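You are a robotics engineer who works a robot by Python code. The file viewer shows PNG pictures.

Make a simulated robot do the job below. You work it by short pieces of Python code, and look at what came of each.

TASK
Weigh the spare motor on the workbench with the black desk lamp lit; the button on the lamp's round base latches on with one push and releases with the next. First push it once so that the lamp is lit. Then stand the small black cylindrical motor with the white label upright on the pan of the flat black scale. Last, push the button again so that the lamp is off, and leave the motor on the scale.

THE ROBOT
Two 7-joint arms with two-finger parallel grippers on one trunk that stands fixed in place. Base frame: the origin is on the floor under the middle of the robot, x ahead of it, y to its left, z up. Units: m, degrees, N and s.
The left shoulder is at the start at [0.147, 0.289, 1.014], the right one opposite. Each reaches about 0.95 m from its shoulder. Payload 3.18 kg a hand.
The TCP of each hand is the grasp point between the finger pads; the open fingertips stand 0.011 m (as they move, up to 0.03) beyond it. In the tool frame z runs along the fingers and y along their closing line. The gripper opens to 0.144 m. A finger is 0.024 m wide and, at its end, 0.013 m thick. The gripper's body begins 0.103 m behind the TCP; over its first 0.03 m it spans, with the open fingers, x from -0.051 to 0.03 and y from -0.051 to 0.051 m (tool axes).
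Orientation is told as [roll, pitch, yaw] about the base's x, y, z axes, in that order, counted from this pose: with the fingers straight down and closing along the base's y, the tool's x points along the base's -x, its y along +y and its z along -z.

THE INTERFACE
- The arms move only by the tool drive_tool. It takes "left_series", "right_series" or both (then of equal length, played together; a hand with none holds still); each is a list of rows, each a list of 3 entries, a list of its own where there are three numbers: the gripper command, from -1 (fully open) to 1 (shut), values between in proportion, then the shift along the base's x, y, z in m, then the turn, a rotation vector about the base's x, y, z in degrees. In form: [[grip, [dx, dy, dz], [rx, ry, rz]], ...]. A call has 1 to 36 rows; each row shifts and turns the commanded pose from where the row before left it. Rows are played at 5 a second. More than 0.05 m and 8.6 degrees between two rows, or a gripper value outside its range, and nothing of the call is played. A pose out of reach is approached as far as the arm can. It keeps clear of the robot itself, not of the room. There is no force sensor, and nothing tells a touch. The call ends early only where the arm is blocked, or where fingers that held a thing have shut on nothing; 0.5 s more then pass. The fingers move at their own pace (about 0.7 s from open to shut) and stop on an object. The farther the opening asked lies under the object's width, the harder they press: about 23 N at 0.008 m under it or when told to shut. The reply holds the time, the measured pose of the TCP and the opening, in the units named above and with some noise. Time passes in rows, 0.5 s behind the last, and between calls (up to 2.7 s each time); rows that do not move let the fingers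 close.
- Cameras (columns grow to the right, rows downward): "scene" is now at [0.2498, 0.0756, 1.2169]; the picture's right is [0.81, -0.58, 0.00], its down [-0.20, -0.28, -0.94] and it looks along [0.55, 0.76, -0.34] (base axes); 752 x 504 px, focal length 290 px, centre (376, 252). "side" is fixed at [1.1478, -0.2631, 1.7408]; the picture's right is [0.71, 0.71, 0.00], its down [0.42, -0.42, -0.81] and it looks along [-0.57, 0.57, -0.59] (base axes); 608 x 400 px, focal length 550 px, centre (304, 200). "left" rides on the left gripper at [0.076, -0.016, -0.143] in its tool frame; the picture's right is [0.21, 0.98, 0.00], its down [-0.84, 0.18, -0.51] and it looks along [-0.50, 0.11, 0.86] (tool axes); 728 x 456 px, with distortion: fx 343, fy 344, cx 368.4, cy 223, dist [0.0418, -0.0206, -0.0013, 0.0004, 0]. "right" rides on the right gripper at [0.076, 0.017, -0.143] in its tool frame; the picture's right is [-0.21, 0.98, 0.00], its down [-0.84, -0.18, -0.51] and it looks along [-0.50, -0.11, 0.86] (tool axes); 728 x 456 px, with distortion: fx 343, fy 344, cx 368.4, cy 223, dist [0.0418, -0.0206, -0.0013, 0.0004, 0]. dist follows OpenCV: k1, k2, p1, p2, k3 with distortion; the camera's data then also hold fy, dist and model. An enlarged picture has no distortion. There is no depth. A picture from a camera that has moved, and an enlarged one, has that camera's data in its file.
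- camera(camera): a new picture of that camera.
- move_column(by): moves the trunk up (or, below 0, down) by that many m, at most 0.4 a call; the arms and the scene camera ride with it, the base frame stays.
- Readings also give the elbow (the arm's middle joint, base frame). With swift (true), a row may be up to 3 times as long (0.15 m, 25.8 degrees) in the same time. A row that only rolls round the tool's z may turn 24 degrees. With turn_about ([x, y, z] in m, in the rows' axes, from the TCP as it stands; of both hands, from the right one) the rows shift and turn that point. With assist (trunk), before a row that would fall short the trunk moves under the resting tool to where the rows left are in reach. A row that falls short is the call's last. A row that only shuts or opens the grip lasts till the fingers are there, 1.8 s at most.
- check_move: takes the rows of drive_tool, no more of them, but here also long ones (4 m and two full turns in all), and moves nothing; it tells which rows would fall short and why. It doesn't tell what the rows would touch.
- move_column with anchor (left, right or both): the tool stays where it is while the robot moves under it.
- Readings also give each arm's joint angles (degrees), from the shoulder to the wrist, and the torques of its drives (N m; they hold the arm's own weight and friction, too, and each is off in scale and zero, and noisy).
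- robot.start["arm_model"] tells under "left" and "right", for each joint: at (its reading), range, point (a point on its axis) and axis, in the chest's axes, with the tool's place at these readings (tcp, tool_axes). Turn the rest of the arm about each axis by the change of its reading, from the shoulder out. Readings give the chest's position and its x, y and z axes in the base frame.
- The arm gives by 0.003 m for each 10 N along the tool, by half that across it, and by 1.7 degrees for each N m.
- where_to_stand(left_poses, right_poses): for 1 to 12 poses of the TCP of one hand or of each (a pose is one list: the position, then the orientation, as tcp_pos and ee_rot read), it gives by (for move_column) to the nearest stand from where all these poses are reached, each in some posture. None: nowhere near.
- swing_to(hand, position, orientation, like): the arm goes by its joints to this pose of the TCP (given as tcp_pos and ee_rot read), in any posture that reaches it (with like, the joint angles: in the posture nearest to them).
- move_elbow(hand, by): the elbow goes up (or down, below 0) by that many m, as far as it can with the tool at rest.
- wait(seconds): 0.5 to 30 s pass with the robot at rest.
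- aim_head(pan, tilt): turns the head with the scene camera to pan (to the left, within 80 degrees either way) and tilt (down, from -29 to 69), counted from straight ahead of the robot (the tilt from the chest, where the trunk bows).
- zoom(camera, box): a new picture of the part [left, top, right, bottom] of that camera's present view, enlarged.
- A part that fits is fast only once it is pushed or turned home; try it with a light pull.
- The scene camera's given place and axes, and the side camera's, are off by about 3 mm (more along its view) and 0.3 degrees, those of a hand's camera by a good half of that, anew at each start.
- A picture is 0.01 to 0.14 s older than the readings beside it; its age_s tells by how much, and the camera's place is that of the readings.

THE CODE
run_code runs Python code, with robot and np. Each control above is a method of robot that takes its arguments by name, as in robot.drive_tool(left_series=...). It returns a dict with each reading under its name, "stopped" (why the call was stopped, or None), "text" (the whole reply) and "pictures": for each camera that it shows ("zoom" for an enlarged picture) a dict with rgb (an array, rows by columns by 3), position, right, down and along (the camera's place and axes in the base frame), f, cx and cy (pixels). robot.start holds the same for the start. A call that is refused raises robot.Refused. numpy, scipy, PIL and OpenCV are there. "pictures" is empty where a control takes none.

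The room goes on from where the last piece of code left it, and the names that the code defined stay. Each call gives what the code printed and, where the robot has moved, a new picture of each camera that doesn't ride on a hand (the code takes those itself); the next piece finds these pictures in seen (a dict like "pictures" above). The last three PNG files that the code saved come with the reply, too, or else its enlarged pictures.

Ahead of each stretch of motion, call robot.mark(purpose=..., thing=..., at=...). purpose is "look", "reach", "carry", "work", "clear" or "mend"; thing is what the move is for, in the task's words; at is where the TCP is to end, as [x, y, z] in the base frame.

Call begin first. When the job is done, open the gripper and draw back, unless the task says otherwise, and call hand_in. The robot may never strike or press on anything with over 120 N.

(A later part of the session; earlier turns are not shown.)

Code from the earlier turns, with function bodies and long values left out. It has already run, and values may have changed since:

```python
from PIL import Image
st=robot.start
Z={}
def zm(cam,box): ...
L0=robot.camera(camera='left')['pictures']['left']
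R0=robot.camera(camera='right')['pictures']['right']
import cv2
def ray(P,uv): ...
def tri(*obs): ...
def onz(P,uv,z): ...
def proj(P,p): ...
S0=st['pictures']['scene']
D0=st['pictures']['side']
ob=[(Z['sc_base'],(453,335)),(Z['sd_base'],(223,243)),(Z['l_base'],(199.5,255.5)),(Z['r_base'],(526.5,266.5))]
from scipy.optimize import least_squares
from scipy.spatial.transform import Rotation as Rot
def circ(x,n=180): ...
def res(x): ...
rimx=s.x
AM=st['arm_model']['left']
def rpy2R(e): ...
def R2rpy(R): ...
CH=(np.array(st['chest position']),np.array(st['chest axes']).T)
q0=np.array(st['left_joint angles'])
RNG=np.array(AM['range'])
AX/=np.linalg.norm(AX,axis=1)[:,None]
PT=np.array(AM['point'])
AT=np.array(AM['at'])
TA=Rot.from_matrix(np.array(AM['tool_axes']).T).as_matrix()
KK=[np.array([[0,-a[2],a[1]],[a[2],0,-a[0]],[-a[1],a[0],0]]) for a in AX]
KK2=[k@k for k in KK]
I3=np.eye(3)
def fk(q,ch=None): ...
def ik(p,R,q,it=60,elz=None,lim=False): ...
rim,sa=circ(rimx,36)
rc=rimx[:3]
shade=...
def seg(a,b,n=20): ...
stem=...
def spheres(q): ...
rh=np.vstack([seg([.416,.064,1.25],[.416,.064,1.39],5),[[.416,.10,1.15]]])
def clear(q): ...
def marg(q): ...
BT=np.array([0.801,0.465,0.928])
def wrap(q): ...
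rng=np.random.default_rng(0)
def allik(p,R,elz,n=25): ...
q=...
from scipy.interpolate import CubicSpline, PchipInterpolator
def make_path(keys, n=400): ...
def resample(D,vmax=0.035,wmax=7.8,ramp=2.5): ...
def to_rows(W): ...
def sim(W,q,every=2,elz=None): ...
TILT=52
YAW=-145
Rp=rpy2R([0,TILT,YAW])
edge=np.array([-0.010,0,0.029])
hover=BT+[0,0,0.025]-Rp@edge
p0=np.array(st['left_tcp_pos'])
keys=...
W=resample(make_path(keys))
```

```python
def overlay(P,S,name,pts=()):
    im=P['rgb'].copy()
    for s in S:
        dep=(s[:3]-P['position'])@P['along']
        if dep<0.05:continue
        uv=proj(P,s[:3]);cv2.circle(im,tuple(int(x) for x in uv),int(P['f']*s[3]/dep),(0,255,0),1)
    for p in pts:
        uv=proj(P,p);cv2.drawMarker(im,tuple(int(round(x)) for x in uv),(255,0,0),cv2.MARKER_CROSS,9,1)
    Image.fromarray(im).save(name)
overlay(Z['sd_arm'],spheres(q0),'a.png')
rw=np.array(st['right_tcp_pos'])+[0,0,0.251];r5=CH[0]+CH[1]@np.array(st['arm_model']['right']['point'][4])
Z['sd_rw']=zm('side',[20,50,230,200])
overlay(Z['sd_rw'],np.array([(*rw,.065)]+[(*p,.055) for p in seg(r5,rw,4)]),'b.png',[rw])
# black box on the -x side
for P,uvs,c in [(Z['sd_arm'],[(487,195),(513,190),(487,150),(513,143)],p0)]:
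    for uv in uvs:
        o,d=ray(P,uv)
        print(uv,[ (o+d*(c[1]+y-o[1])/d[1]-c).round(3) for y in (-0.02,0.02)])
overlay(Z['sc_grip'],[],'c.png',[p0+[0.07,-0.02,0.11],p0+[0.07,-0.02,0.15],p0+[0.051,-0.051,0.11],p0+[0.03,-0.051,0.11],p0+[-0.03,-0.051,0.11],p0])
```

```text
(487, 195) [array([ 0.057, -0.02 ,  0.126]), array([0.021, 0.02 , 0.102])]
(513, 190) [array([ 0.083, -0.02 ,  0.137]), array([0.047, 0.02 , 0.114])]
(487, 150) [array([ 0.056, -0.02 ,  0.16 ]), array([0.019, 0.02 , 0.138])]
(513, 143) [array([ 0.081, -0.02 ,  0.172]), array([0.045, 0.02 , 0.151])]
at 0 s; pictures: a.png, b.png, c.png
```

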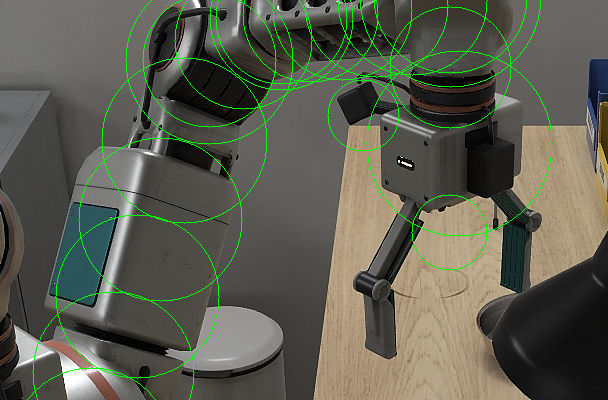

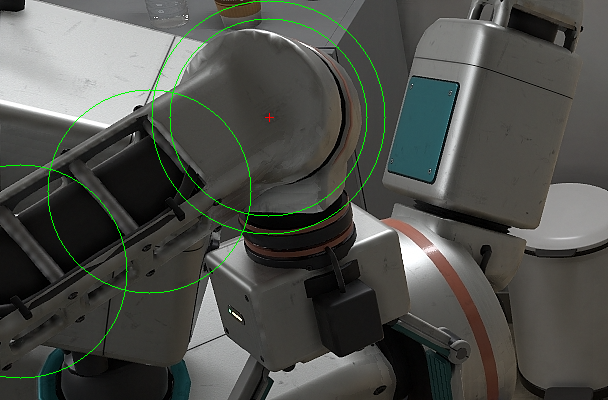

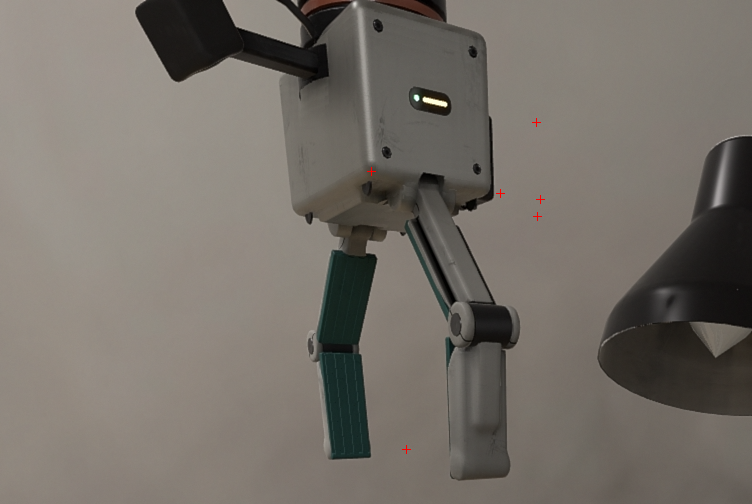

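```python
TILT=58
Rp=rpy2R([0,TILT,YAW])
hover=BT+[0,0,0.02]-Rp@edge;print(hover)
keys=[(0,*p0,0,0,0,-1),(0.35,0.42,0.47,1.10,0,8,-60,0.2),(0.7,0.495,0.495,1.03,0,35,-118,1),(1,0.62,0.485,0.99,0,TILT,YAW,1),(1.3,*hover,0,TILT,YAW,1)]
D=make_path(keys)
W=resample(D);print(len(W))
qh=sim(W,q0)
print(robot.check_move(left_series=to_rows(W))['text'])
```

```text
[0.785 0.454 0.972]
30
0 [0.431 0.472 1.192 0.    0.    0.   ] [ 40. 147.   7.  88. -83. 136. 134.] 0.0 el [0.117 0.486 1.32 ] wr [0.431 0.472 1.443] {'shade': 0.062, 'stem': 0.139, 'table': 0.222, 'timer': 0.145, 'rh': 0.211, 'head': 0.165}
2 [ 0.428  0.471  1.182  0.     0.114 -6.123] [ 41. 145.   8.  91. -83. 135. 131.] 0.0 el [0.113 0.494 1.314] wr [0.428 0.471 1.433] {'shade': 0.059, 'stem': 0.141, 'table': 0.219, 'timer': 0.145, 'rh': 0.211, 'head': 0.165}
4 [  0.423   0.471   1.158   0.      1.246 -21.005] [ 42. 142.   8.  96. -84. 133. 120.] 0.0 el [0.11  0.508 1.303] wr [0.428 0.469 1.409] {'shade': 0.051, 'stem': 0.144, 'table': 0.212, 'timer': 0.145, 'rh': 0.211, 'head': 0.165}
6 [  0.421   0.47    1.134   0.      3.393 -36.163] [ 42. 140.   9. 100. -85. 131. 109.] 0.0 el [0.112 0.518 1.296] wr [0.433 0.461 1.385] {'shade': 0.041, 'stem': 0.146, 'table': 0.208, 'timer': 0.145, 'rh': 0.211, 'head': 0.165}
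8 [  0.42    0.47    1.112   0.      6.194 -51.216] [ 41. 139.   9. 104. -87. 129.  98.] 0.0 el [0.115 0.523 1.292] wr [0.437 0.449 1.362] {'shade': 0.036, 'stem': 0.15, 'table': 0.206, 'timer': 0.145, 'rh': 0.211, 'head': 0.165}
10 [  0.421   0.471   1.092   0.      9.547 -66.15 ] [ 41. 138.  10. 109. -89. 126.  88.] 0.0 el [0.118 0.527 1.289] wr [0.438 0.433 1.34 ] {'shade': 0.037, 'stem': 0.147, 'table': 0.204, 'timer': 0.145, 'rh': 0.21, 'head': 0.165}
12 [  0.432   0.476   1.074   0.     14.738 -80.545] [ 39. 138.  11. 112. -92. 122.  80.] 0.0 el [0.126 0.527 1.29 ] wr [0.442 0.413 1.317] {'shade': 0.038, 'stem': 0.144, 'table': 0.204, 'timer': 0.145, 'rh': 0.197, 'head': 0.165}
14 [  0.45    0.484   1.058   0.     21.238 -94.405] [ 38. 138.  13. 117. -96. 116.  74.] 0.0 el [0.133 0.528 1.29 ] wr [0.442 0.394 1.292] {'shade': 0.044, 'stem': 0.15, 'table': 0.194, 'timer': 0.144, 'rh': 0.186, 'head': 0.165}
16 [   0.473    0.492    1.043    0.      28.632 -107.81 ] [  37.  137.   13.  123. -102.  109.   70.] 0.0 el [0.137 0.533 1.285] wr [0.436 0.377 1.263] {'shade': 0.049, 'stem': 0.166, 'table': 0.174, 'timer': 0.134, 'rh': 0.165, 'head': 0.165}
18 [   0.502    0.495    1.026    0.      36.88  -120.704] [  36.  135.   13.  129. -110.  100.   71.] 0.0 el [0.142 0.543 1.276] wr [0.425 0.365 1.227] {'shade': 0.063, 'stem': 0.187, 'table': 0.152, 'timer': 0.108, 'rh': 0.142, 'head': 0.165}
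20 [   0.538    0.493    1.011    0.      46.505 -132.605] [  34.  132.   11.  135. -123.   91.   74.] 0.0 el [0.151 0.554 1.265] wr [0.415 0.359 1.184] {'shade': 0.065, 'stem': 0.187, 'table': 0.13, 'timer': 0.082, 'rh': 0.126, 'head': 0.165}
22 [   0.592    0.488    0.996    0.      56.449 -143.41 ] [  28.  130.   10.  138. -140.   83.   82.] 0.0 el [0.18  0.564 1.252] wr [0.424 0.363 1.134] {'shade': 0.077, 'stem': 0.187, 'table': 0.097, 'timer': 0.069, 'rh': 0.129, 'head': 0.165}
24 [   0.66     0.48     0.984    0.      58.    -145.   ] [  13.  133.   17.  129. -144.   79.   86.] 0.0 el [0.242 0.548 1.252] wr [0.485 0.358 1.117] {'shade': 0.072, 'stem': 0.162, 'table': 0.082, 'timer': 0.107, 'rh': 0.134, 'head': 0.165}
26 [   0.727    0.467    0.976    0.      58.    -145.   ] [   1.  138.   24.  117. -142.   75.   87.] 0.0 el [0.301 0.521 1.25 ] wr [0.552 0.345 1.109] {'shade': 0.058, 'stem': 0.124, 'table': 0.074, 'timer': 0.123, 'rh': 0.148, 'head': 0.165}
28 [   0.778    0.455    0.972    0.      58.    -145.   ] [  -7.  143.   28.  107. -139.   72.   86.] 0.0 el [0.342 0.497 1.242] wr [0.604 0.333 1.105] {'shade': 0.036, 'stem': 0.093, 'table': 0.07, 'timer': 0.111, 'rh': 0.168, 'head': 0.165}
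29 [   0.785    0.454    0.972    0.      58.    -145.   ] [  -8.  144.   28.  105. -138.   72.   86.] 0.0 el [0.347 0.493 1.241] wr [0.611 0.332 1.105] {'shade': 0.033, 'stem': 0.09, 'table': 0.07, 'timer': 0.109, 'rh': 0.171, 'head': 0.165}
every row is in reach
at 0 s; pictures: scene, side
```

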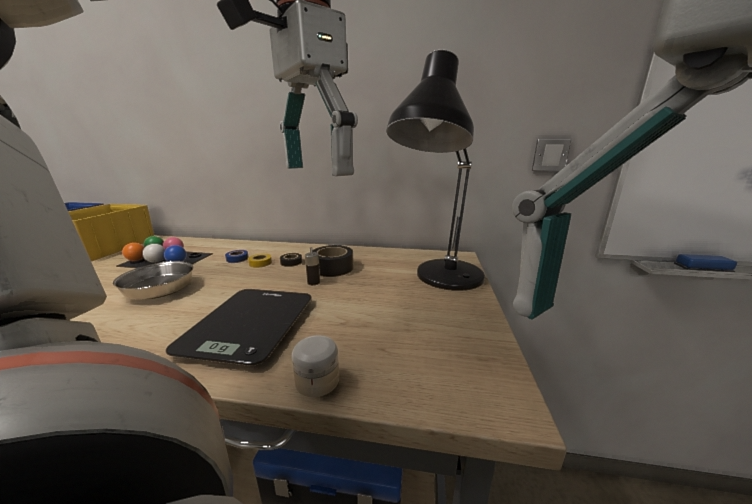

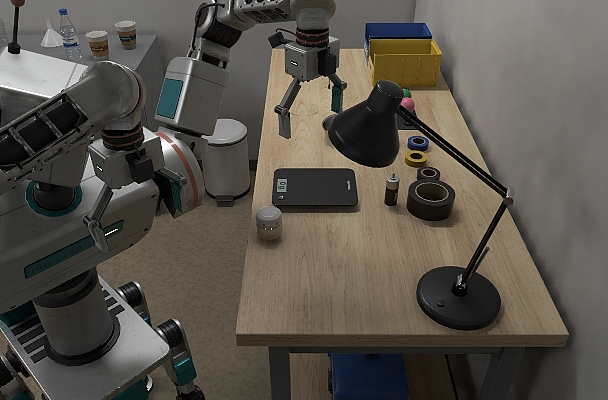

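```python
D1=D[D[:,0]<=0.70]
W=resample(D1)
robot.mark(purpose='reach',thing="button on the lamp's round base",at=[float(x) for x in hover])
r=robot.drive_tool(left_series=to_rows(W));print(r['text'])
cur=W[-1].copy()
def upd(r):
    global CH,q
    CH=(np.array(r['chest position']),np.array(r['chest axes']).T);q=np.array(r['left_joint angles'])
    print('cmd',cur,'fk',fk(q)[0],clear(q))
upd(r)
L1=robot.camera(camera='left')['pictures']['left'];Image.fromarray(L1['rgb']).save('l.png')
```

```text
t: 5.7
left_tcp_pos: [0.6981, 0.4714, 0.9808]
left_ee_rot: [0.2, 58.1, -144.5]
left_opening: 0.0001
left_joint angles: [3.8, 133.5, 24.5, 121.9, -145.1, 80.7, 83.6]
left_joint torques: [13.68, 10.63, 6.43, -4.53, -1.4, -0.33, 0.17]
left_elbow: [0.2815, 0.5459, 1.2402]
right_tcp_pos: [0.4159, 0.0637, 1.135]
right_ee_rot: [0.0, 0.0, 0.0]
right_opening: 0.1436
right_joint angles: [165.0, 0.0, -80.3, 79.9, -91.7, 130.9, -137.5]
right_joint torques: [14.41, 7.19, 6.35, -5.62, 0.1, -0.16, 0.1]
right_elbow: [0.393, -0.2577, 1.283]
left joints allow a turn about the tool's z of: [270.0, -110.0]
trunk travel left (down, up): [-0.103, 0.267]
chest position: [0.1292, 0.0004, 1.0232]
chest axes: [[0.8806, 0.0, -0.4739], [0.0, 1.0, 0.0], [0.4739, 0.0, 0.8806]]
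head pan, tilt: [54.2, 20.1]
cmd [   0.699    0.472    0.978    0.      58.    -145.       1.   ] fk [0.699 0.471 0.98 ] {'shade': 0.065, 'stem': 0.145, 'table': 0.078, 'timer': 0.125, 'rh': 0.139, 'head': 0.165}
at 6 s; pictures: scene, side, l.png
```

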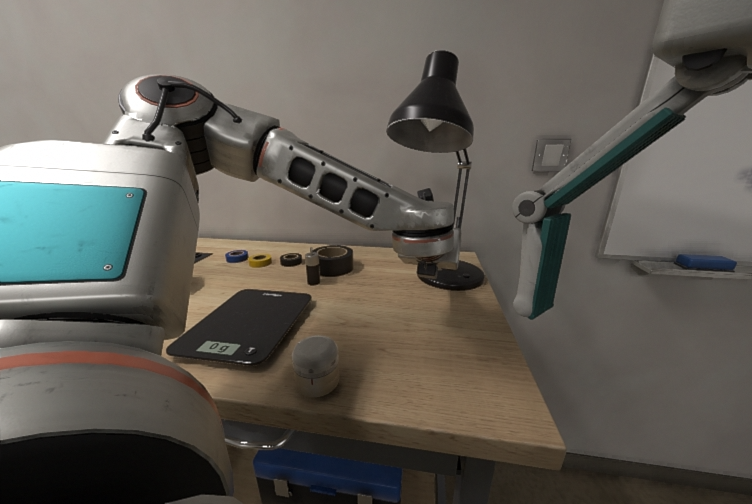

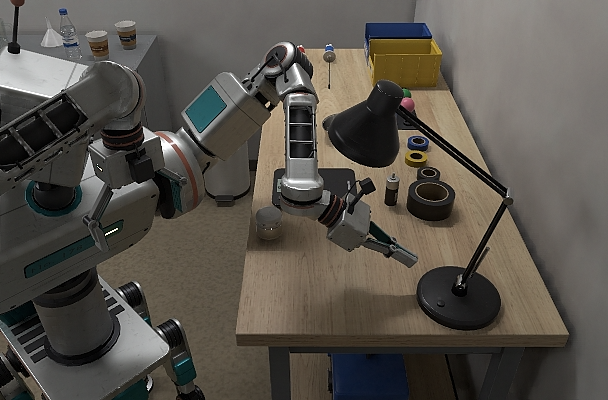

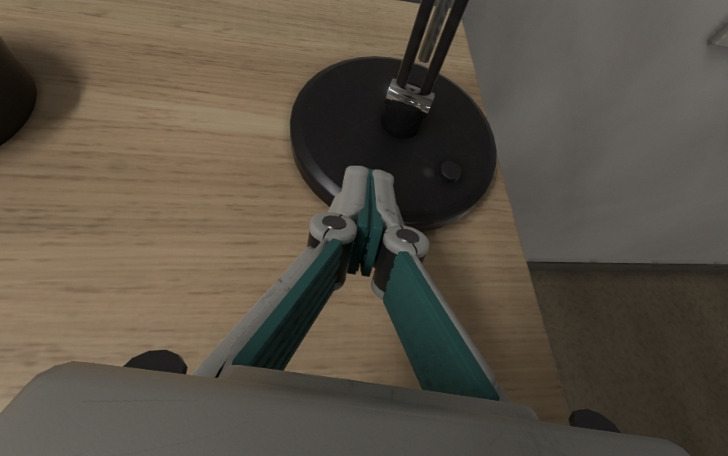

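```python
Z['l_b1']=zm('left',[335,125,475,213]);Z['sd_tip']=zm('side',[360,225,480,315])
pt=np.array(r['left_tcp_pos']);Rt=rpy2R(r['left_ee_rot'])
cs=[pt+Rt@np.array([x,y,0.03]) for x in(-.012,.012) for y in(-.013,.013)]
overlay(Z['l_b1'],[],'a.png',cs+[BT]);overlay(Z['sd_tip'],[],'b.png',cs+[BT])
```

```text
at 6 s; pictures: a.png, b.png
```

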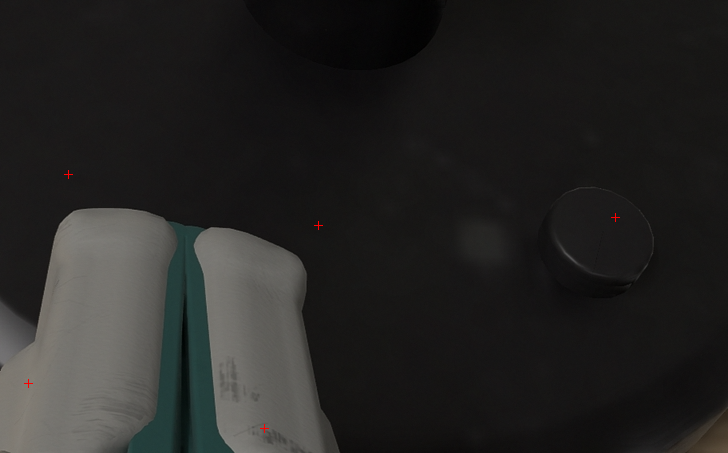

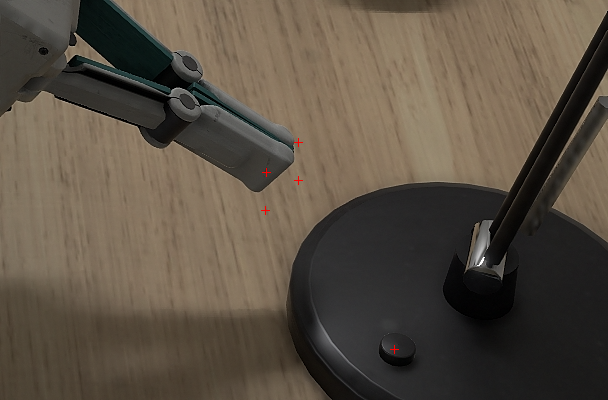

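```python
o,d=ray(Z['l_b1'],(187,224));ol=Rt.T@(o-pt);dl=Rt.T@d
for x in (0.012,0.011,0.010): print(ol+dl*(x-ol[0])/dl[0])
o1=(Z['l_b1'],(602,233))
print(tri(o1,*ob),tri(o1,*ob[2:]),tri(o1,ob[2]),tri(o1,ob[3]),tri(o1,ob[1]),tri(o1,ob[0]),sep='\n')
for z in (0.926,0.928,0.93):print(onz(*o1,z).tolist())
Z['sd_tip2']=zm('side',[385,240,460,315])
im=Z['sd_tip2']['rgb'];Image.fromarray(cv2.resize((255*(im/255.)**0.6).astype(np.uint8),None,fx=1.8,fy=1.8,interpolation=cv2.INTER_CUBIC)).save('a.png')
print('button height', (357-343)/Z['sc_base']['f']*((BT-S0['position'])@S0['along'])/0.92)
```

```text
[ 0.012 -0.001  0.023]
[ 0.011 -0.001  0.026]
[ 0.01  -0.     0.028]
(array([0.8  , 0.465, 0.928]), [0.0022, 0.0026, 0.0018, 0.0012, 0.003])
(array([0.8  , 0.464, 0.929]), [0.0026, 0.0004, 0.0023])
(array([0.786, 0.464, 0.941]), [0.0009, 0.0009])
(array([0.799, 0.464, 0.929]), [0.0025, 0.0025])
(array([0.8  , 0.466, 0.927]), [0.0017, 0.0017])
(array([0.798, 0.465, 0.926]), [0.0004, 0.0004])
[0.799, 0.4649, 0.926]
[0.7972, 0.4647, 0.928]
[0.7954, 0.4644, 0.93]
button height 0.005445181072177164
at 6 s; pictures: a.png
```

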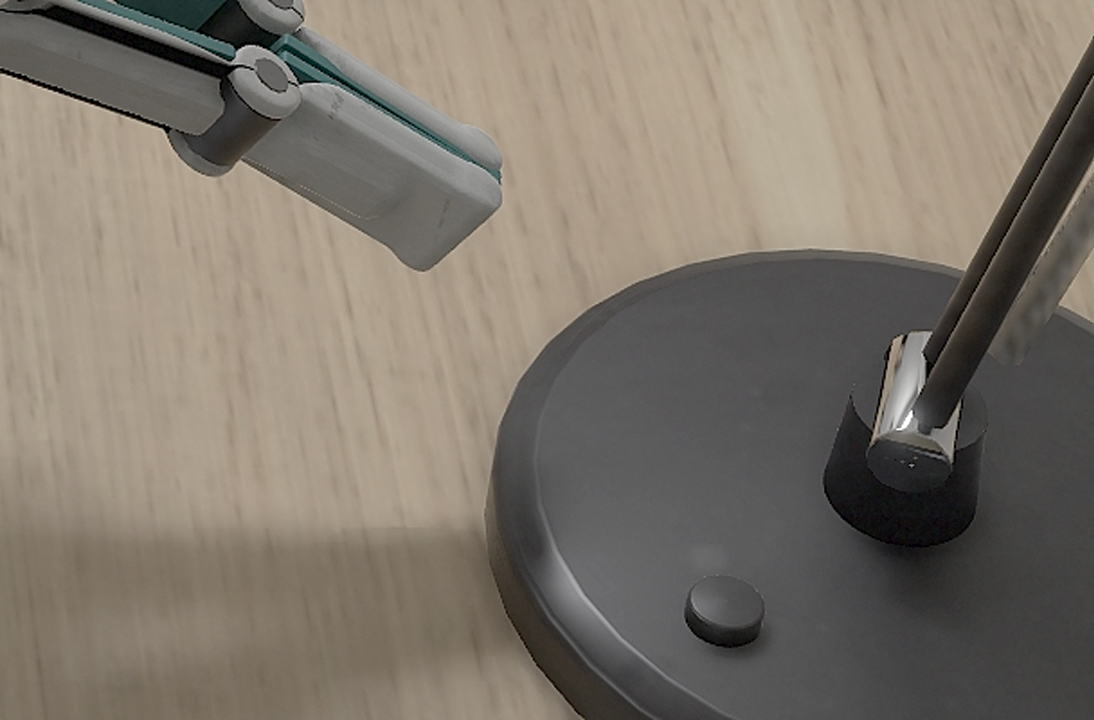

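```python
BT=np.array([0.799,0.465,0.927]);edge=np.array([-0.011,0,0.026])
touch=BT-Rp@edge;hover=touch+[0,0,0.011];print(touch)
W=resample(make_path([(0,*cur),(0.7,*(cur[:2]*.25+hover[:2]*.75),hover[2]+0.008,0,TILT,YAW,1),(1,*hover,0,TILT,YAW,1)]),vmax=0.025,ramp=2)
r=robot.drive_tool(left_series=to_rows(W));print(r['text'][:330]);cur=W[-1].copy();upd(r)
Z['l_b2']=zm('left',[305,140,445,228]);Z['sd_b2']=zm('side',[385,255,485,321])
pt=np.array(r['left_tcp_pos']);Rt=rpy2R(r['left_ee_rot']);print('edge',(pt+Rt@edge).round(4).tolist())
overlay(Z['l_b2'],[],'a.png',[pt+Rt@edge,BT]);overlay(Z['sd_b2'],[],'b.png',[pt+Rt@(edge+[0,y,0]) for y in(-.011,0,.011)]+[BT])
Z['r_b2']=zm('right',[660,295,728,345]);overlay(Z['r_b2'],[],'c.png',[pt+Rt@edge,BT])
```

```text
[0.786 0.456 0.95 ]
t: 7.5
left_tcp_pos: [0.7859, 0.4553, 0.9646]
left_ee_rot: [0.0, 58.0, -144.9]
left_opening: 0.0001
left_joint angles: [-12.5, 139.1, 34.4, 105.4, -143.9, 77.2, 81.7]
left_joint torques: [17.77, 7.67, 6.61, -4.19, -1.4, -0.38, 0.17]
left_elbow: [0.3545, 0.5128, 1.2139]
right_tcp_pos: [0.4156, 0.0636, 1.1351]
right_ee_rot: [0.1, 
cmd [   0.786    0.456    0.961    0.      58.    -145.       1.   ] fk [0.786 0.454 0.963] {'shade': 0.043, 'stem': 0.088, 'table': 0.062, 'timer': 0.101, 'rh': 0.173, 'head': 0.163}
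edge [0.7992, 0.4646, 0.9415]
at 8 s; pictures: scene, side, a.png, b.png, c.png
```

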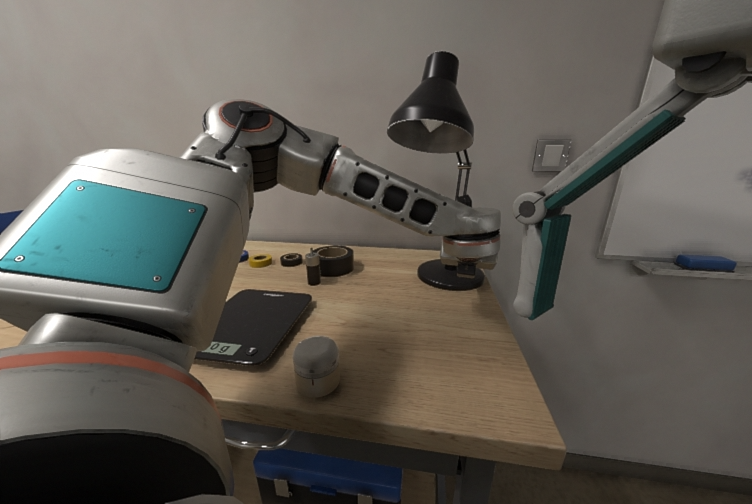

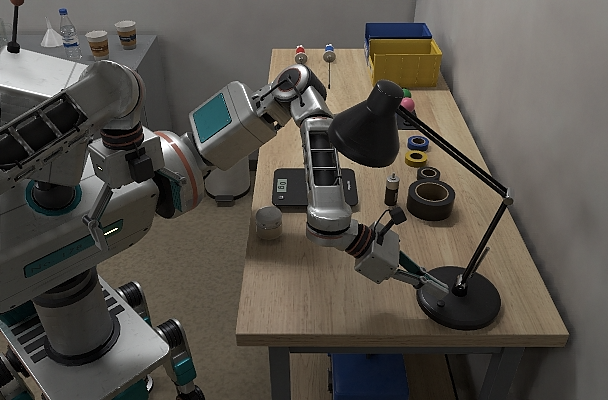

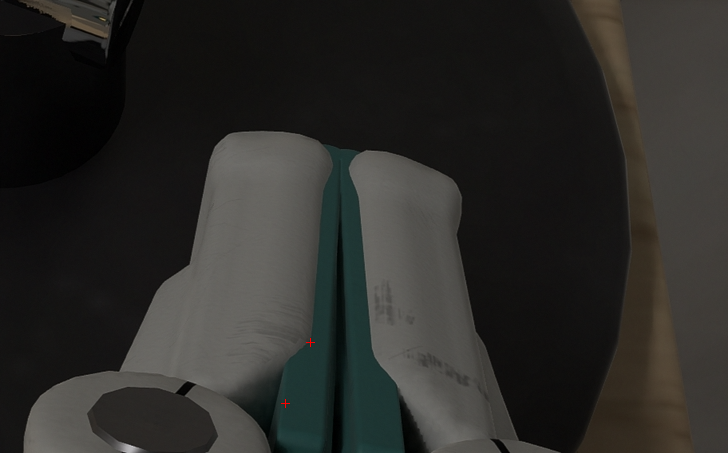

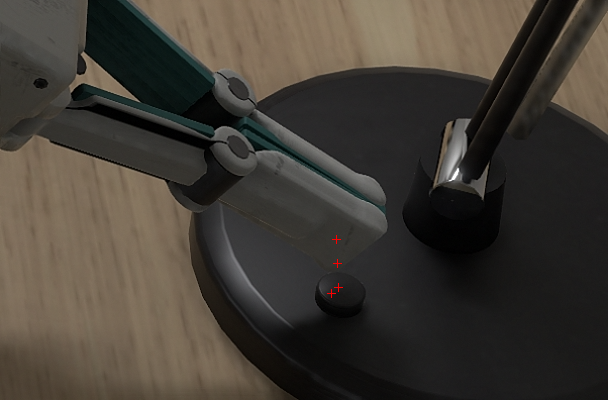

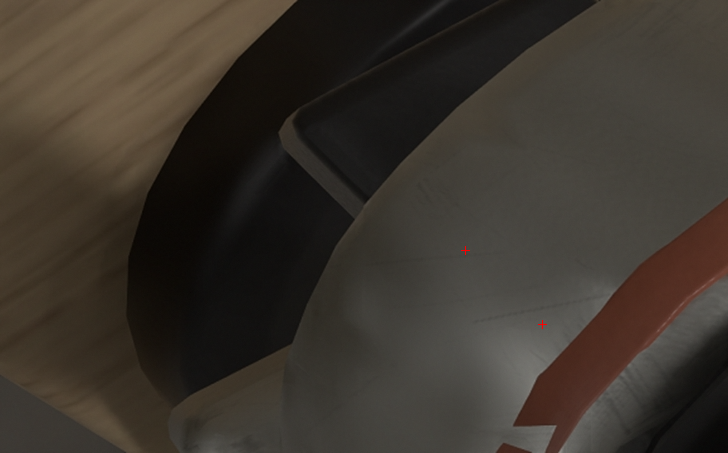

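```python
Z['l_d2']=zm('left',[300,160,440,248]);Z['l_stem2']=zm('left',[220,60,400,200]);L2=robot.camera(camera='left')['pictures']['left']
Image.fromarray(Z['l_d2']['rgb']).save('a.png');Image.fromarray(Z['l_stem2']['rgb']).save('b.png');Image.fromarray(L2['rgb']).save('c.png')
```

```text
at 8 s; pictures: a.png, b.png, c.png
```

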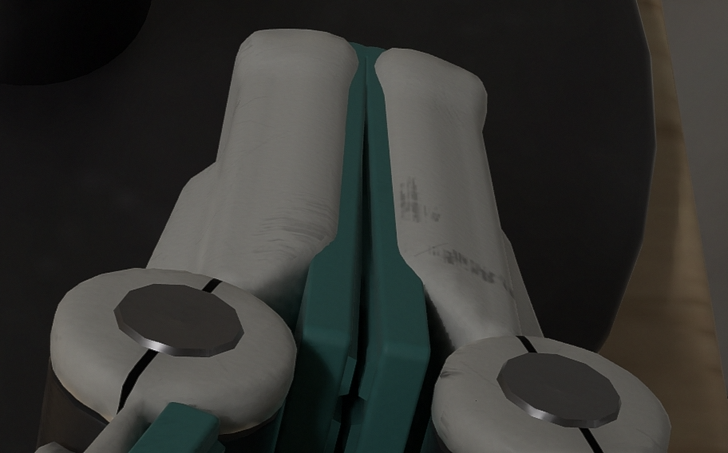

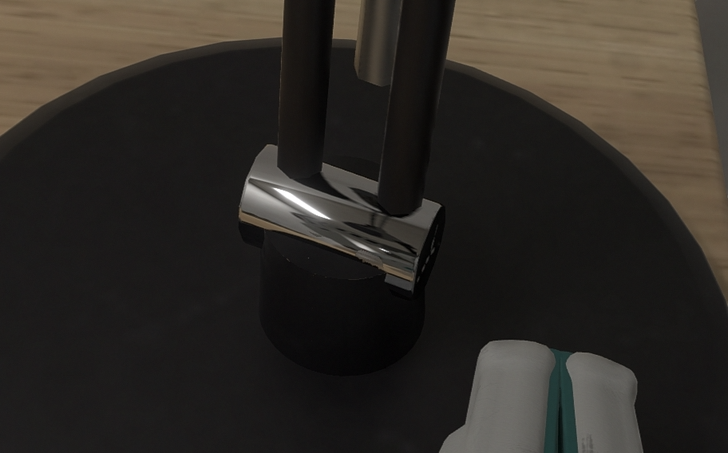

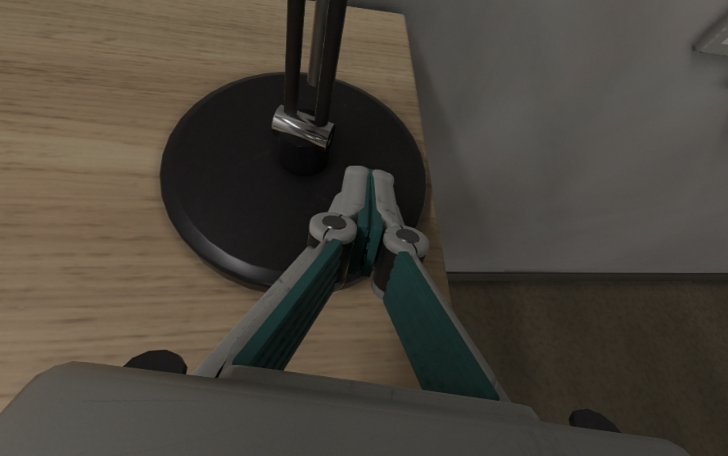

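```python
pose1=(np.array([0.6981, 0.4714, 0.9808]),rpy2R([0.2, 58.1, -144.5]));pose2=(pt.copy(),Rt.copy())
# (point, camera id, picture, uv, sigma px, tool pose or None)
OBS=[('but','sc',*ob[0],1.5,None),('but','sd',*ob[1],1.2,None),('but','l',*ob[2],1.5,None),('but','r',*ob[3],2,None),('but','l',*o1,4,None),
('shaft','sc',Z['sc_mot'],(322,123),1.2,None),('shaft','sd',Z['sd_mot'],(217.5,94),1.2,None),
('mtop','sc',Z['sc_mot'],(326.5,178),1.5,None),('mtop','sd',Z['sd_mot'],(215,127),1.2,None),('mtop','l',Z['l_mot'],(363,229),3,None),
('d1','sc',Z['sc_scale'],(172,338),1.2,None),('d1','sd',Z['sd_scale'],(127,129),1.2,None),
('d2','sc',Z['sc_scale'],(358,313),1.2,None),('d2','sd',Z['sd_scale'],(164.5,187),1.2,None),
('logo','sc',Z['sc_scale'],(493,104),1.5,None),('logo','sd',Z['sd_scale'],(443,158),1.5,None),('logo','l',L0,(528,99),1.2,None),
('c1','sc',S0,(565,451),1.5,None),('c1','sd',D0,(236,334),1.2,None),('c1','l',L0,(88,135),1.5,None),('c1','r',R0,(448,207),1.5,None),
('c2','sc',Z['sc_base'],(511,183),3,None),('c2','sd',D0,(569,336),1.5,None),('c2','l',L2,(404,14),1.5,None),
('fa','l',Z['l_d2'],(179,317),3,pose2),('fa','sd',Z['sd_b2'],(237,88),1.5,pose2),('fa','sd',Z['sd_tip'],(188,63),2.5,pose1),
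('fb','l',Z['l_d2'],(560,387),3,pose2),('fb','sd',Z['sd_b2'],(238,148),1.5,pose2),('fb','sd',Z['sd_tip'],(187,101),2.5,pose1),
('tip','l',Z['l_b2'],(341,149),3,pose2),('tip','sd',Z['sd_b2'],(386,211),2,pose2),
]
def corr(P,c):
    A=np.array([P['right'],P['down'],P['along']]).T;B=A@Rot.from_rotvec(np.radians(c[3:])).as_matrix()
    Q=dict(P);Q['position']=P['position']+A@c[:3]*1e-3;Q['right'],Q['down'],Q['along']=B.T;return Q
def BA(OBS):
    cams=['sc','sd','l','r'];sig={'sc':[2,2,3,.2,.2,.2],'sd':[2,2,3,.2,.2,.2],'l':[1.2,1.2,1.7,.12,.12,.12],'r':[1.2,1.2,1.7,.12,.12,.12]}
    names=list(dict.fromkeys(o[0] for o in OBS));x0=[0.]*24
    for n in names:
        oo=[o for o in OBS if o[0]==n];ps=oo[0][5];oo=[o for o in oo if o[5] is ps]
        p=tri(*[(o[2],o[3]) for o in oo])[0]
        if ps is not None:p=ps[1].T@(p-ps[0])
        x0+=list(p*1000)
    def f(x):
        r=list(x[:24]/np.concatenate([sig[c] for c in cams]));X={n:x[24+3*i:27+3*i]*1e-3 for i,n in enumerate(names)}
        for n,c,P,uv,s,ps in OBS:
            p=X[n] if ps is None else ps[0]+ps[1]@X[n];i=cams.index(c)
            r+=list((proj(corr(P,x[6*i:6*i+6]),p)-uv)/s)
        r+=list((X['fa']-X['fb']*[1,-1,1])/4e-4)+[X['tip'][1]/4e-4,(X['tip'][0]-0.011)/1e-3]
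        return np.array(r)
    s=least_squares(f,x0,diff_step=None);C=np.sqrt(np.diag(np.linalg.inv(s.jac.T@s.jac)))
    print('cost',s.cost,len(s.fun)-len(x0),np.abs(s.fun).max())
    CC={c:s.x[6*i:6*i+6] for i,c in enumerate(cams)};X={n:s.x[24+3*i:27+3*i]*1e-3 for i,n in enumerate(names)}
    for c in cams:print(c,CC[c])
    for i,n in enumerate(names):print(n,(X[n]*1000).round(1),C[24+3*i:27+3*i].round(1))
    return CC,X
CC,X=BA(OBS)
P=corr(Z['sd_b2'],CC['sd']);P['rgb']=(255*(P['rgb']/255.)**0.6).astype(np.uint8)
overlay(P,[],'b.png',[pt+Rt@(edge+[0,y,0]) for y in(-.011,0,.011)]+[X['but']])
```

```text
cost 10.405687101718028 36 1.5565803621819718
sc [ 0.138  0.116 -2.248 -0.057  0.126 -0.115]
sd [-0.48   1.336 -3.067 -0.133  0.     0.056]
l [ 1.868 -0.513  0.722  0.08  -0.087  0.015]
r [-0.038 -0.997  1.8    0.117 -0.092 -0.093]
but [802.6 465.2 924.5] [1.1 0.5 1.2]
shaft [504.6 689.5 990.8] [0.9 1.4 1.7]
mtop [504.9 690.1 972.6] [0.8 1.3 1.7]
d1 [239.9 541.1 915.7] [1.1 2.  2.4]
d2 [299.7 515.5 916.1] [1.  1.7 2.2]
logo [394.5 652.7 916.2] [0.9 1.6 2.1]
c1 [555.2 135.3 896.6] [1.5 1.1 2. ]
c2 [1015.8  593.7  898.8] [2.7 2.  2.1]
fa [ 13.  -13.9 -34.3] [0.8 0.3 1.5]
fb [ 13.   13.6 -34.2] [0.8 0.3 1.4]
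tip [11.7 -0.  26.8] [0.7 0.3 1.6]
at 8 s; pictures: b.png
```

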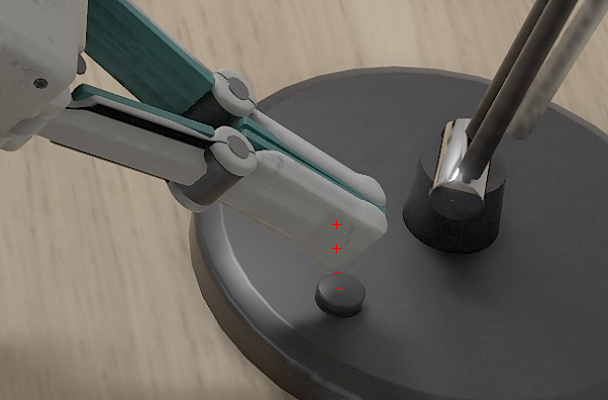

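```python
BT=X['but'].copy()
def step(rows):
    global cur,r
    r=robot.drive_tool(left_series=rows)
    for g,d,_ in rows: cur[:3]+=d;cur[6]=g
    print(r['stopped'],r['text'][:300]);upd(r)
z3=[0,0,0]
robot.mark(purpose='work',thing="button on the lamp's round base",at=[0.789,0.456,0.942])
step([[1,[0.002,0.0007,-0.005],z3],[1,[0.001,0.0003,-0.006],z3],[1,[0,0,-0.005],z3],[1,[0,0,-0.0035],z3],[1,[0,0,-0.0025],z3]])
pt=np.array(r['left_tcp_pos']);Rt=rpy2R(r['left_ee_rot']);print('edge',(pt+Rt@edge).round(4).tolist())
Z['sd_b3']=zm('side',[385,255,485,321])
```

```text
None t: 8.8
left_tcp_pos: [0.7898, 0.4559, 0.9462]
left_ee_rot: [0.0, 58.6, -144.6]
left_opening: 0.0001
left_joint angles: [-14.8, 139.3, 33.9, 105.5, -146.7, 76.9, 84.6]
left_joint torques: [12.58, 8.68, 5.3, -1.0, 0.76, -0.98, 0.19]
left_elbow: [0.3574, 0.5148, 1.2071]
right_tcp_pos: [0.4134, 0.0637, 
cmd [   0.789    0.457    0.939    0.      58.    -145.       1.   ] fk [0.788 0.457 0.946] {'shade': 0.051, 'stem': 0.082, 'table': 0.043, 'timer': 0.098, 'rh': 0.179, 'head': 0.163}
edge [0.8032, 0.4654, 0.9233]
at 9 s; pictures: scene, side, 050_zoom.png
```

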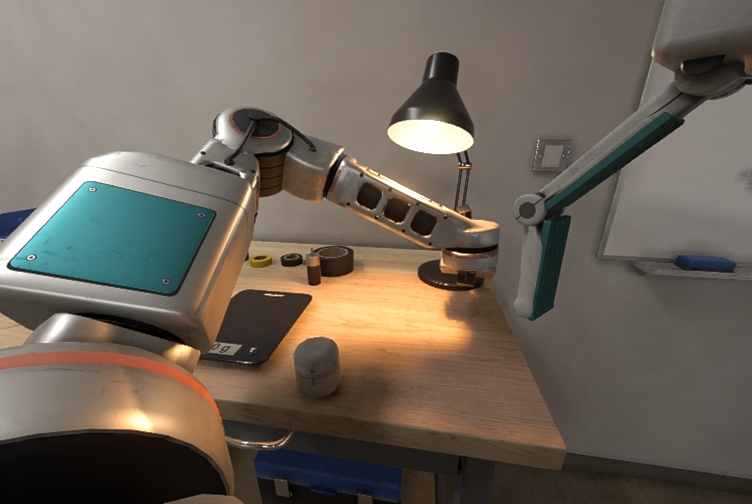

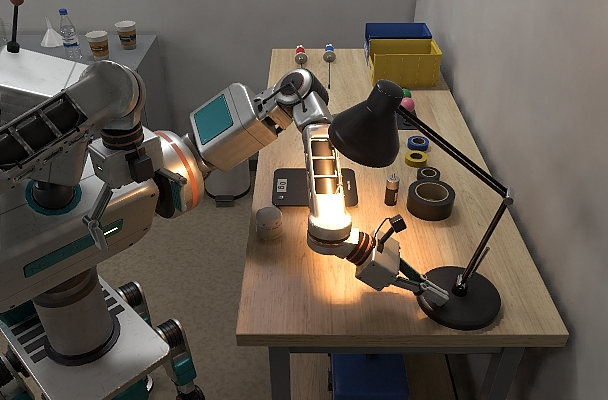

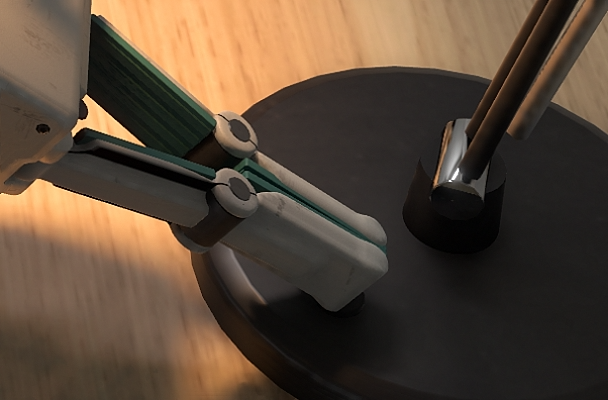

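```python
press_cmd=cur.copy()
print('small tape',tri((corr(Z['sc_mot'],CC['sc']),(163,192)),(corr(Z['sd_mot'],CC['sd']),(404,94))))
M=np.array([0.5048,0.690]);GO=-0.05
keys=[(0,*cur),(0.1,0.786,0.456,0.961,0,TILT,YAW,1),(0.2,0.755,0.462,0.972,0,TILT,YAW,1),(0.5,0.65,0.51,0.992,0,55,YAW,1),(0.85,0.535,0.61,1.028,0,33,YAW,0.3),(1.25,*M,1.035,0,0,YAW,GO)]
W=resample(make_path(keys),vmax=0.032,wmax=6.5);print(len(W))
qh=sim(W,q,1)
print(robot.check_move(left_series=to_rows(W)+[[GO,[0,0,-0.08],z3],[1,[0,0,0.05],z3],[1,[-.16,-.086,0],z3],[1,[0,0,-0.03],z3]])['text'])
```

```text
small tape (array([0.508, 0.851, 0.917]), [0.0002, 0.0002])
20
0 [   0.789    0.457    0.939    0.      58.    -145.   ] [ -15.  139.   34.  105. -147.   76.   85.] 0.0 el [0.361 0.514 1.206] wr [0.614 0.335 1.072] {'shade': 0.054, 'stem': 0.08, 'table': 0.037, 'timer': 0.096, 'rh': 0.182, 'head': 0.163}
1 [   0.789    0.456    0.945    0.      58.    -145.   ] [ -15.  139.   34.  105. -146.   77.   84.] 0.0 el [0.36  0.513 1.208] wr [0.614 0.334 1.078] {'shade': 0.051, 'stem': 0.082, 'table': 0.043, 'timer': 0.098, 'rh': 0.18, 'head': 0.163}
2 [   0.785    0.456    0.963    0.      58.    -145.   ] [ -13.  139.   34.  105. -144.   77.   82.] 0.0 el [0.352 0.514 1.216] wr [0.61  0.334 1.096] {'shade': 0.044, 'stem': 0.087, 'table': 0.061, 'timer': 0.102, 'rh': 0.174, 'head': 0.163}
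3 [   0.758    0.461    0.971    0.      58.    -145.   ] [  -8.  136.   33.  111. -145.   79.   81.] 0.0 el [0.33  0.527 1.222] wr [0.584 0.339 1.104] {'shade': 0.051, 'stem': 0.103, 'table': 0.07, 'timer': 0.11, 'rh': 0.161, 'head': 0.163}
4 [   0.73     0.47     0.978    0.      57.78  -145.   ] [  -4.  133.   30.  116. -146.   81.   80.] 0.0 el [0.305 0.543 1.224] wr [0.556 0.348 1.111] {'shade': 0.057, 'stem': 0.12, 'table': 0.076, 'timer': 0.117, 'rh': 0.153, 'head': 0.163}
5 [   0.703    0.481    0.982    0.      57.132 -145.   ] [   2.  130.   28.  120. -146.   82.   78.] 0.0 el [0.278 0.56  1.222] wr [0.53  0.361 1.118] {'shade': 0.057, 'stem': 0.136, 'table': 0.083, 'timer': 0.124, 'rh': 0.151, 'head': 0.163}
6 [   0.676    0.495    0.987    0.      56.193 -145.   ] [   8.  126.   24.  124. -145.   84.   75.] 0.0 el [0.25  0.577 1.215] wr [0.505 0.375 1.126] {'shade': 0.058, 'stem': 0.143, 'table': 0.089, 'timer': 0.128, 'rh': 0.155, 'head': 0.163}
7 [   0.651    0.51     0.992    0.      55.032 -145.   ] [  15.  122.   21.  126. -144.   85.   70.] 0.0 el [0.22  0.593 1.203] wr [0.482 0.392 1.136] {'shade': 0.056, 'stem': 0.152, 'table': 0.097, 'timer': 0.115, 'rh': 0.164, 'head': 0.163}
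8 [   0.626    0.526    0.998    0.      52.96  -145.   ] [  23.  117.   16.  128. -142.   87.   63.] 0.0 el [0.191 0.608 1.188] wr [0.462 0.411 1.15 ] {'shade': 0.052, 'stem': 0.16, 'table': 0.108, 'timer': 0.11, 'rh': 0.179, 'head': 0.163}
9 [   0.603    0.543    1.006    0.      49.754 -145.   ] [  32.  114.   11.  128. -137.   90.   55.] 0.0001 el [0.164 0.619 1.171] wr [0.446 0.433 1.168] {'shade': 0.054, 'stem': 0.167, 'table': 0.121, 'timer': 0.113, 'rh': 0.2, 'head': 0.163}
10 [   0.58     0.561    1.013    0.      45.754 -145.   ] [  42.  112.    5.  126. -132.   93.   46.] 0.0001 el [0.141 0.626 1.157] wr [0.433 0.458 1.188] {'shade': 0.06, 'stem': 0.177, 'table': 0.126, 'timer': 0.124, 'rh': 0.211, 'head': 0.163}
11 [   0.558    0.581    1.021    0.      40.962 -145.   ] [  51.  111.   -1.  122. -127.   96.   37.] 0.0001 el [0.123 0.628 1.15 ] wr [0.424 0.487 1.21 ] {'shade': 0.065, 'stem': 0.186, 'table': 0.122, 'timer': 0.142, 'rh': 0.211, 'head': 0.163}
12 [   0.54     0.603    1.027    0.      35.138 -145.   ] [  55.  113.   -4.  117. -120.   98.   28.] 0.0001 el [0.11  0.625 1.154] wr [0.421 0.52  1.232] {'shade': 0.074, 'stem': 0.186, 'table': 0.124, 'timer': 0.146, 'rh': 0.211, 'head': 0.163}
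13 [   0.528    0.623    1.03     0.      29.027 -145.   ] [  54.  114.   -5.  110. -115.  101.   19.] 0.0 el [0.109 0.621 1.163] wr [0.429 0.553 1.249] {'shade': 0.084, 'stem': 0.185, 'table': 0.129, 'timer': 0.147, 'rh': 0.211, 'head': 0.163}
14 [   0.52     0.64     1.032    0.      22.916 -145.   ] [  50.  116.   -4.  103. -110.  104.   12.] 0.0 el [0.115 0.616 1.176] wr [0.44  0.584 1.263] {'shade': 0.097, 'stem': 0.186, 'table': 0.137, 'timer': 0.147, 'rh': 0.211, 'head': 0.163}
15 [   0.513    0.656    1.033    0.      16.805 -145.   ] [  44.  119.   -2.   96. -105.  107.    4.] 0.0 el [0.126 0.609 1.19 ] wr [0.453 0.614 1.273] {'shade': 0.111, 'stem': 0.19, 'table': 0.146, 'timer': 0.147, 'rh': 0.211, 'head': 0.163}
16 [   0.508    0.67     1.034    0.      10.694 -145.   ] [  38.  121.   -1.   88. -101.  111.   -4.] 0.0 el [0.144 0.601 1.205] wr [0.47  0.643 1.281] {'shade': 0.125, 'stem': 0.195, 'table': 0.154, 'timer': 0.145, 'rh': 0.211, 'head': 0.163}
17 [   0.505    0.681    1.035    0.       4.889 -145.   ] [ 31. 124.  -0.  80. -98. 115. -12.] 0.0 el [0.166 0.592 1.218] wr [0.488 0.669 1.285] {'shade': 0.136, 'stem': 0.202, 'table': 0.162, 'timer': 0.143, 'rh': 0.211, 'head': 0.163}
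18 [   0.505    0.688    1.035    0.       1.222 -145.   ] [ 26. 125.   0.  74. -96. 119. -18.] 0.0 el [0.184 0.586 1.225] wr [0.5   0.685 1.286] {'shade': 0.143, 'stem': 0.207, 'table': 0.166, 'timer': 0.14, 'rh': 0.211, 'head': 0.163}
19 [   0.505    0.69     1.035    0.      -0.    -145.   ] [ 24. 126.   0.  72. -95. 120. -20.] 0.0 el [0.19  0.583 1.227] wr [0.505 0.69  1.286] {'shade': 0.145, 'stem': 0.209, 'table': 0.168, 'timer': 0.14, 'rh': 0.211, 'head': 0.163}
every row is in reach
at 9 s; pictures: scene, side
```

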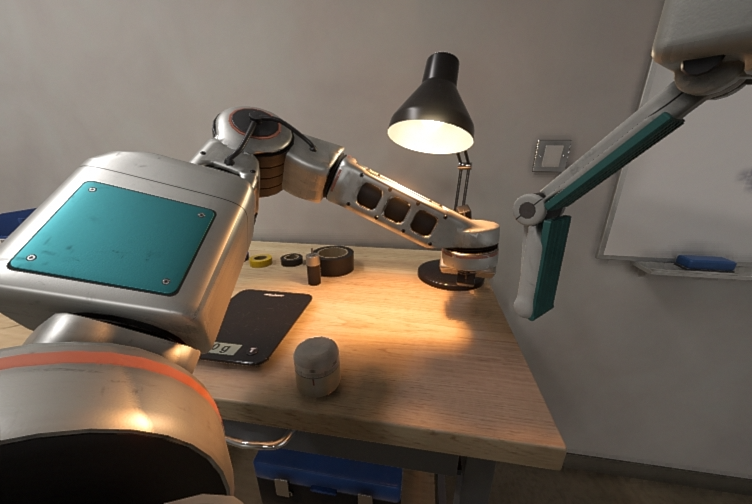

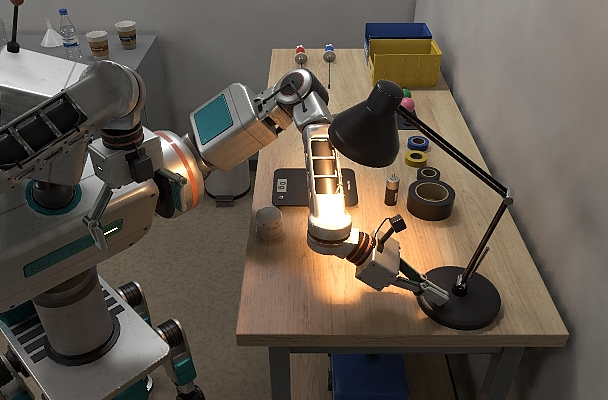

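```python
robot.mark(purpose='reach',thing='small black cylindrical motor with the white label',at=[0.505,0.690,0.956])
r=robot.drive_tool(left_series=to_rows(W));print(r['stopped'],r['text']);cur=W[-1].copy();upd(r)
L3=robot.camera(camera='left')['pictures']['left']
pt=np.array(r['left_tcp_pos']);Rt=rpy2R(r['left_ee_rot'])
uv=proj(L3,[*M,0.95]);Z['l_m3']=zm('left',[int(uv[0]-96),int(uv[1]-60),int(uv[0]+96),int(uv[1]+60)])
Image.fromarray(L3['rgb']).save('l.png')
overlay(corr(Z['l_m3'],CC['l']),[],'a.png',[X['shaft'],X['mtop']])
```

```text
None t: 13.1
left_tcp_pos: [0.5055, 0.6895, 1.0357]
left_ee_rot: [0.2, -0.1, -145.2]
left_opening: 0.0755
left_joint angles: [24.7, 126.9, -1.0, 72.1, -93.6, 119.1, -20.4]
left_joint torques: [9.57, 23.89, 5.84, -4.55, -0.13, 0.0, 0.08]
left_elbow: [0.1872, 0.5767, 1.2336]
right_tcp_pos: [0.4131, 0.0628, 1.1342]
right_ee_rot: [0.0, 0.0, 0.1]
right_opening: 0.1439
right_joint angles: [164.9, 0.0, -80.3, 79.9, -91.7, 130.8, -137.4]
right_joint torques: [14.77, 7.36, 6.54, -5.61, 0.07, -0.11, 0.06]
right_elbow: [0.393, -0.2577, 1.283]
left joints allow a turn about the tool's z of: [150.0, -190.0]
trunk travel left (down, up): [-0.103, 0.267]
chest position: [0.13, 0.0002, 1.0253]
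chest axes: [[0.8813, 0.0, -0.4726], [0.0, 1.0, 0.0], [0.4726, 0.0, 0.8813]]
head pan, tilt: [54.2, 20.1]
cmd [   0.505    0.69     1.035    0.      -0.    -145.      -0.05 ] fk [0.506 0.689 1.037] {'shade': 0.144, 'stem': 0.208, 'table': 0.17, 'timer': 0.138, 'rh': 0.209, 'head': 0.163}
at 13 s; pictures: scene, side, l.png, a.png
```

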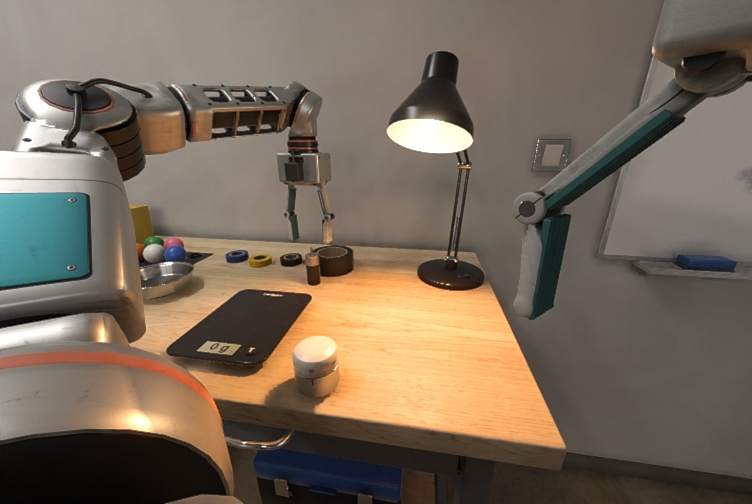

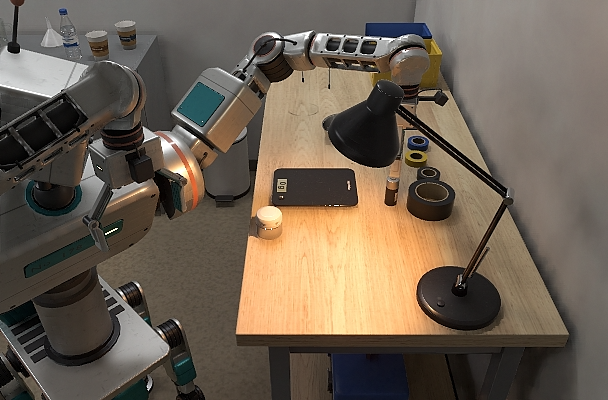

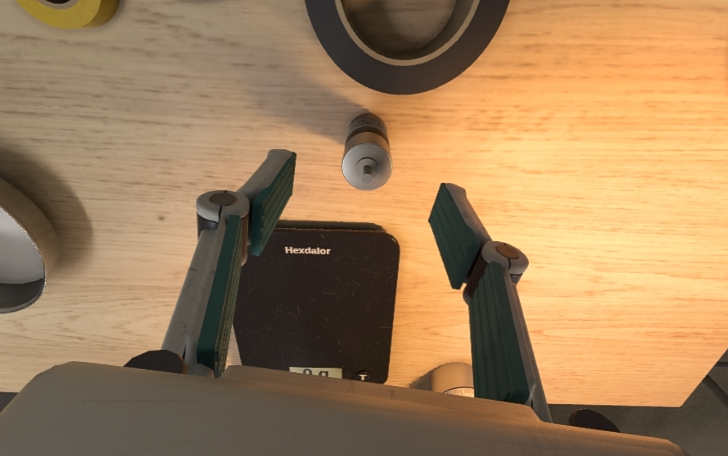

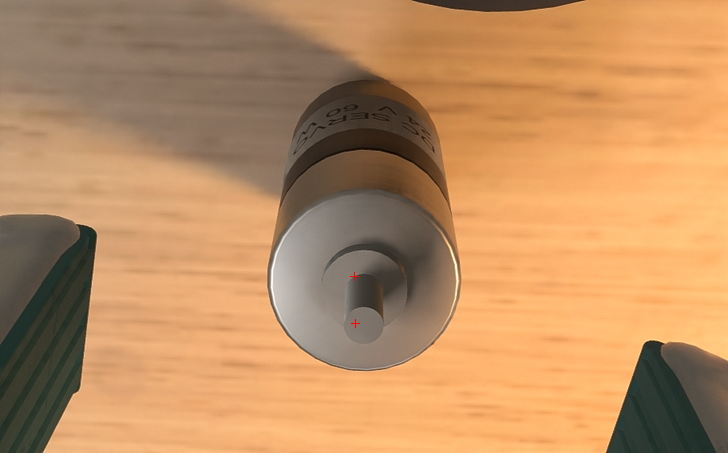

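```python
OBS+=[('shaft','l',Z['l_m3'],(364,325),3,None),('mtop','l',Z['l_m3'],(364.5,279),3,None),('logo','l',L3,(307.5,251),1.2,None)]
CC,X=BA(OBS)
M=(X['shaft'][:2]+X['mtop'][:2])/2
dxy=M-pt[:2];print(dxy.tolist());assert np.linalg.norm(dxy)<0.005
dz=[-0.008,-0.018,-0.022,-0.018,-0.010,-0.004]
rows=[[GO,[float(dxy[0]/2*(i<2)),float(dxy[1]/2*(i<2)),d],z3] for i,d in enumerate(dz)]+[[1,z3,z3]]
step(rows)
grasp=np.array(r['left_tcp_pos']);grasp_cmd=cur.copy()
Z['l_m4']=zm('left',[270,140,470,265]);Z['sc_m4']=zm('scene',[260,222,380,302])
```

```text
cost 12.402049805342442 42 1.5443169532686694
sc [ 0.645  0.128 -0.874 -0.041  0.134 -0.021]
sd [-0.215  1.339 -2.744 -0.125 -0.022  0.096]
l [ 1.853 -0.2    1.585  0.102 -0.12   0.029]
r [ 0.049 -1.048  1.925  0.124 -0.094 -0.096]
but [802.3 465.  924.5] [0.8 0.5 0.8]
shaft [505.1 688.3 991.5] [0.5 0.5 0.8]
mtop [505.4 688.8 973.4] [0.4 0.5 0.8]
d1 [241.2 539.7 917.3] [0.8 1.4 1.4]
d2 [300.7 514.4 917.5] [0.7 1.2 1.3]
logo [395.  651.  917.8] [0.6 0.8 1.1]
c1 [555.  135.7 896.9] [1.4 1.1 1.8]
c2 [1015.3  593.3  898.6] [2.5 1.9 1.8]
fa [ 12.9 -13.8 -34.5] [0.6 0.3 0.9]
fb [ 12.8  13.4 -34.4] [0.5 0.3 0.9]
tip [11.5 -0.  26.4] [0.5 0.3 1.2]
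[-0.00025139691057274316, -0.0009345954340226337]
None t: 15.3
left_tcp_pos: [0.5045, 0.6879, 0.9561]
left_ee_rot: [0.1, 0.0, -145.1]
left_opening: 0.0323
left_joint angles: [28.3, 117.9, -2.8, 81.7, -98.2, 111.6, -10.0]
left_joint torques: [9.39, 24.1, 6.99, -3.57, -0.21, -0.1, 0.13]
left_elbow: [0.1782, 0.6111, 1.1833]
right_tcp_pos: [0.413, 0.0628, 1
cmd [   0.505    0.689    0.955    0.      -0.    -145.       1.   ] fk [0.506 0.688 0.958] {'shade': 0.147, 'stem': 0.225, 'table': 0.098, 'timer': 0.135, 'rh': 0.21, 'head': 0.163}
at 15 s; pictures: scene, side, 059_zoom.png, 060_zoom.png
```

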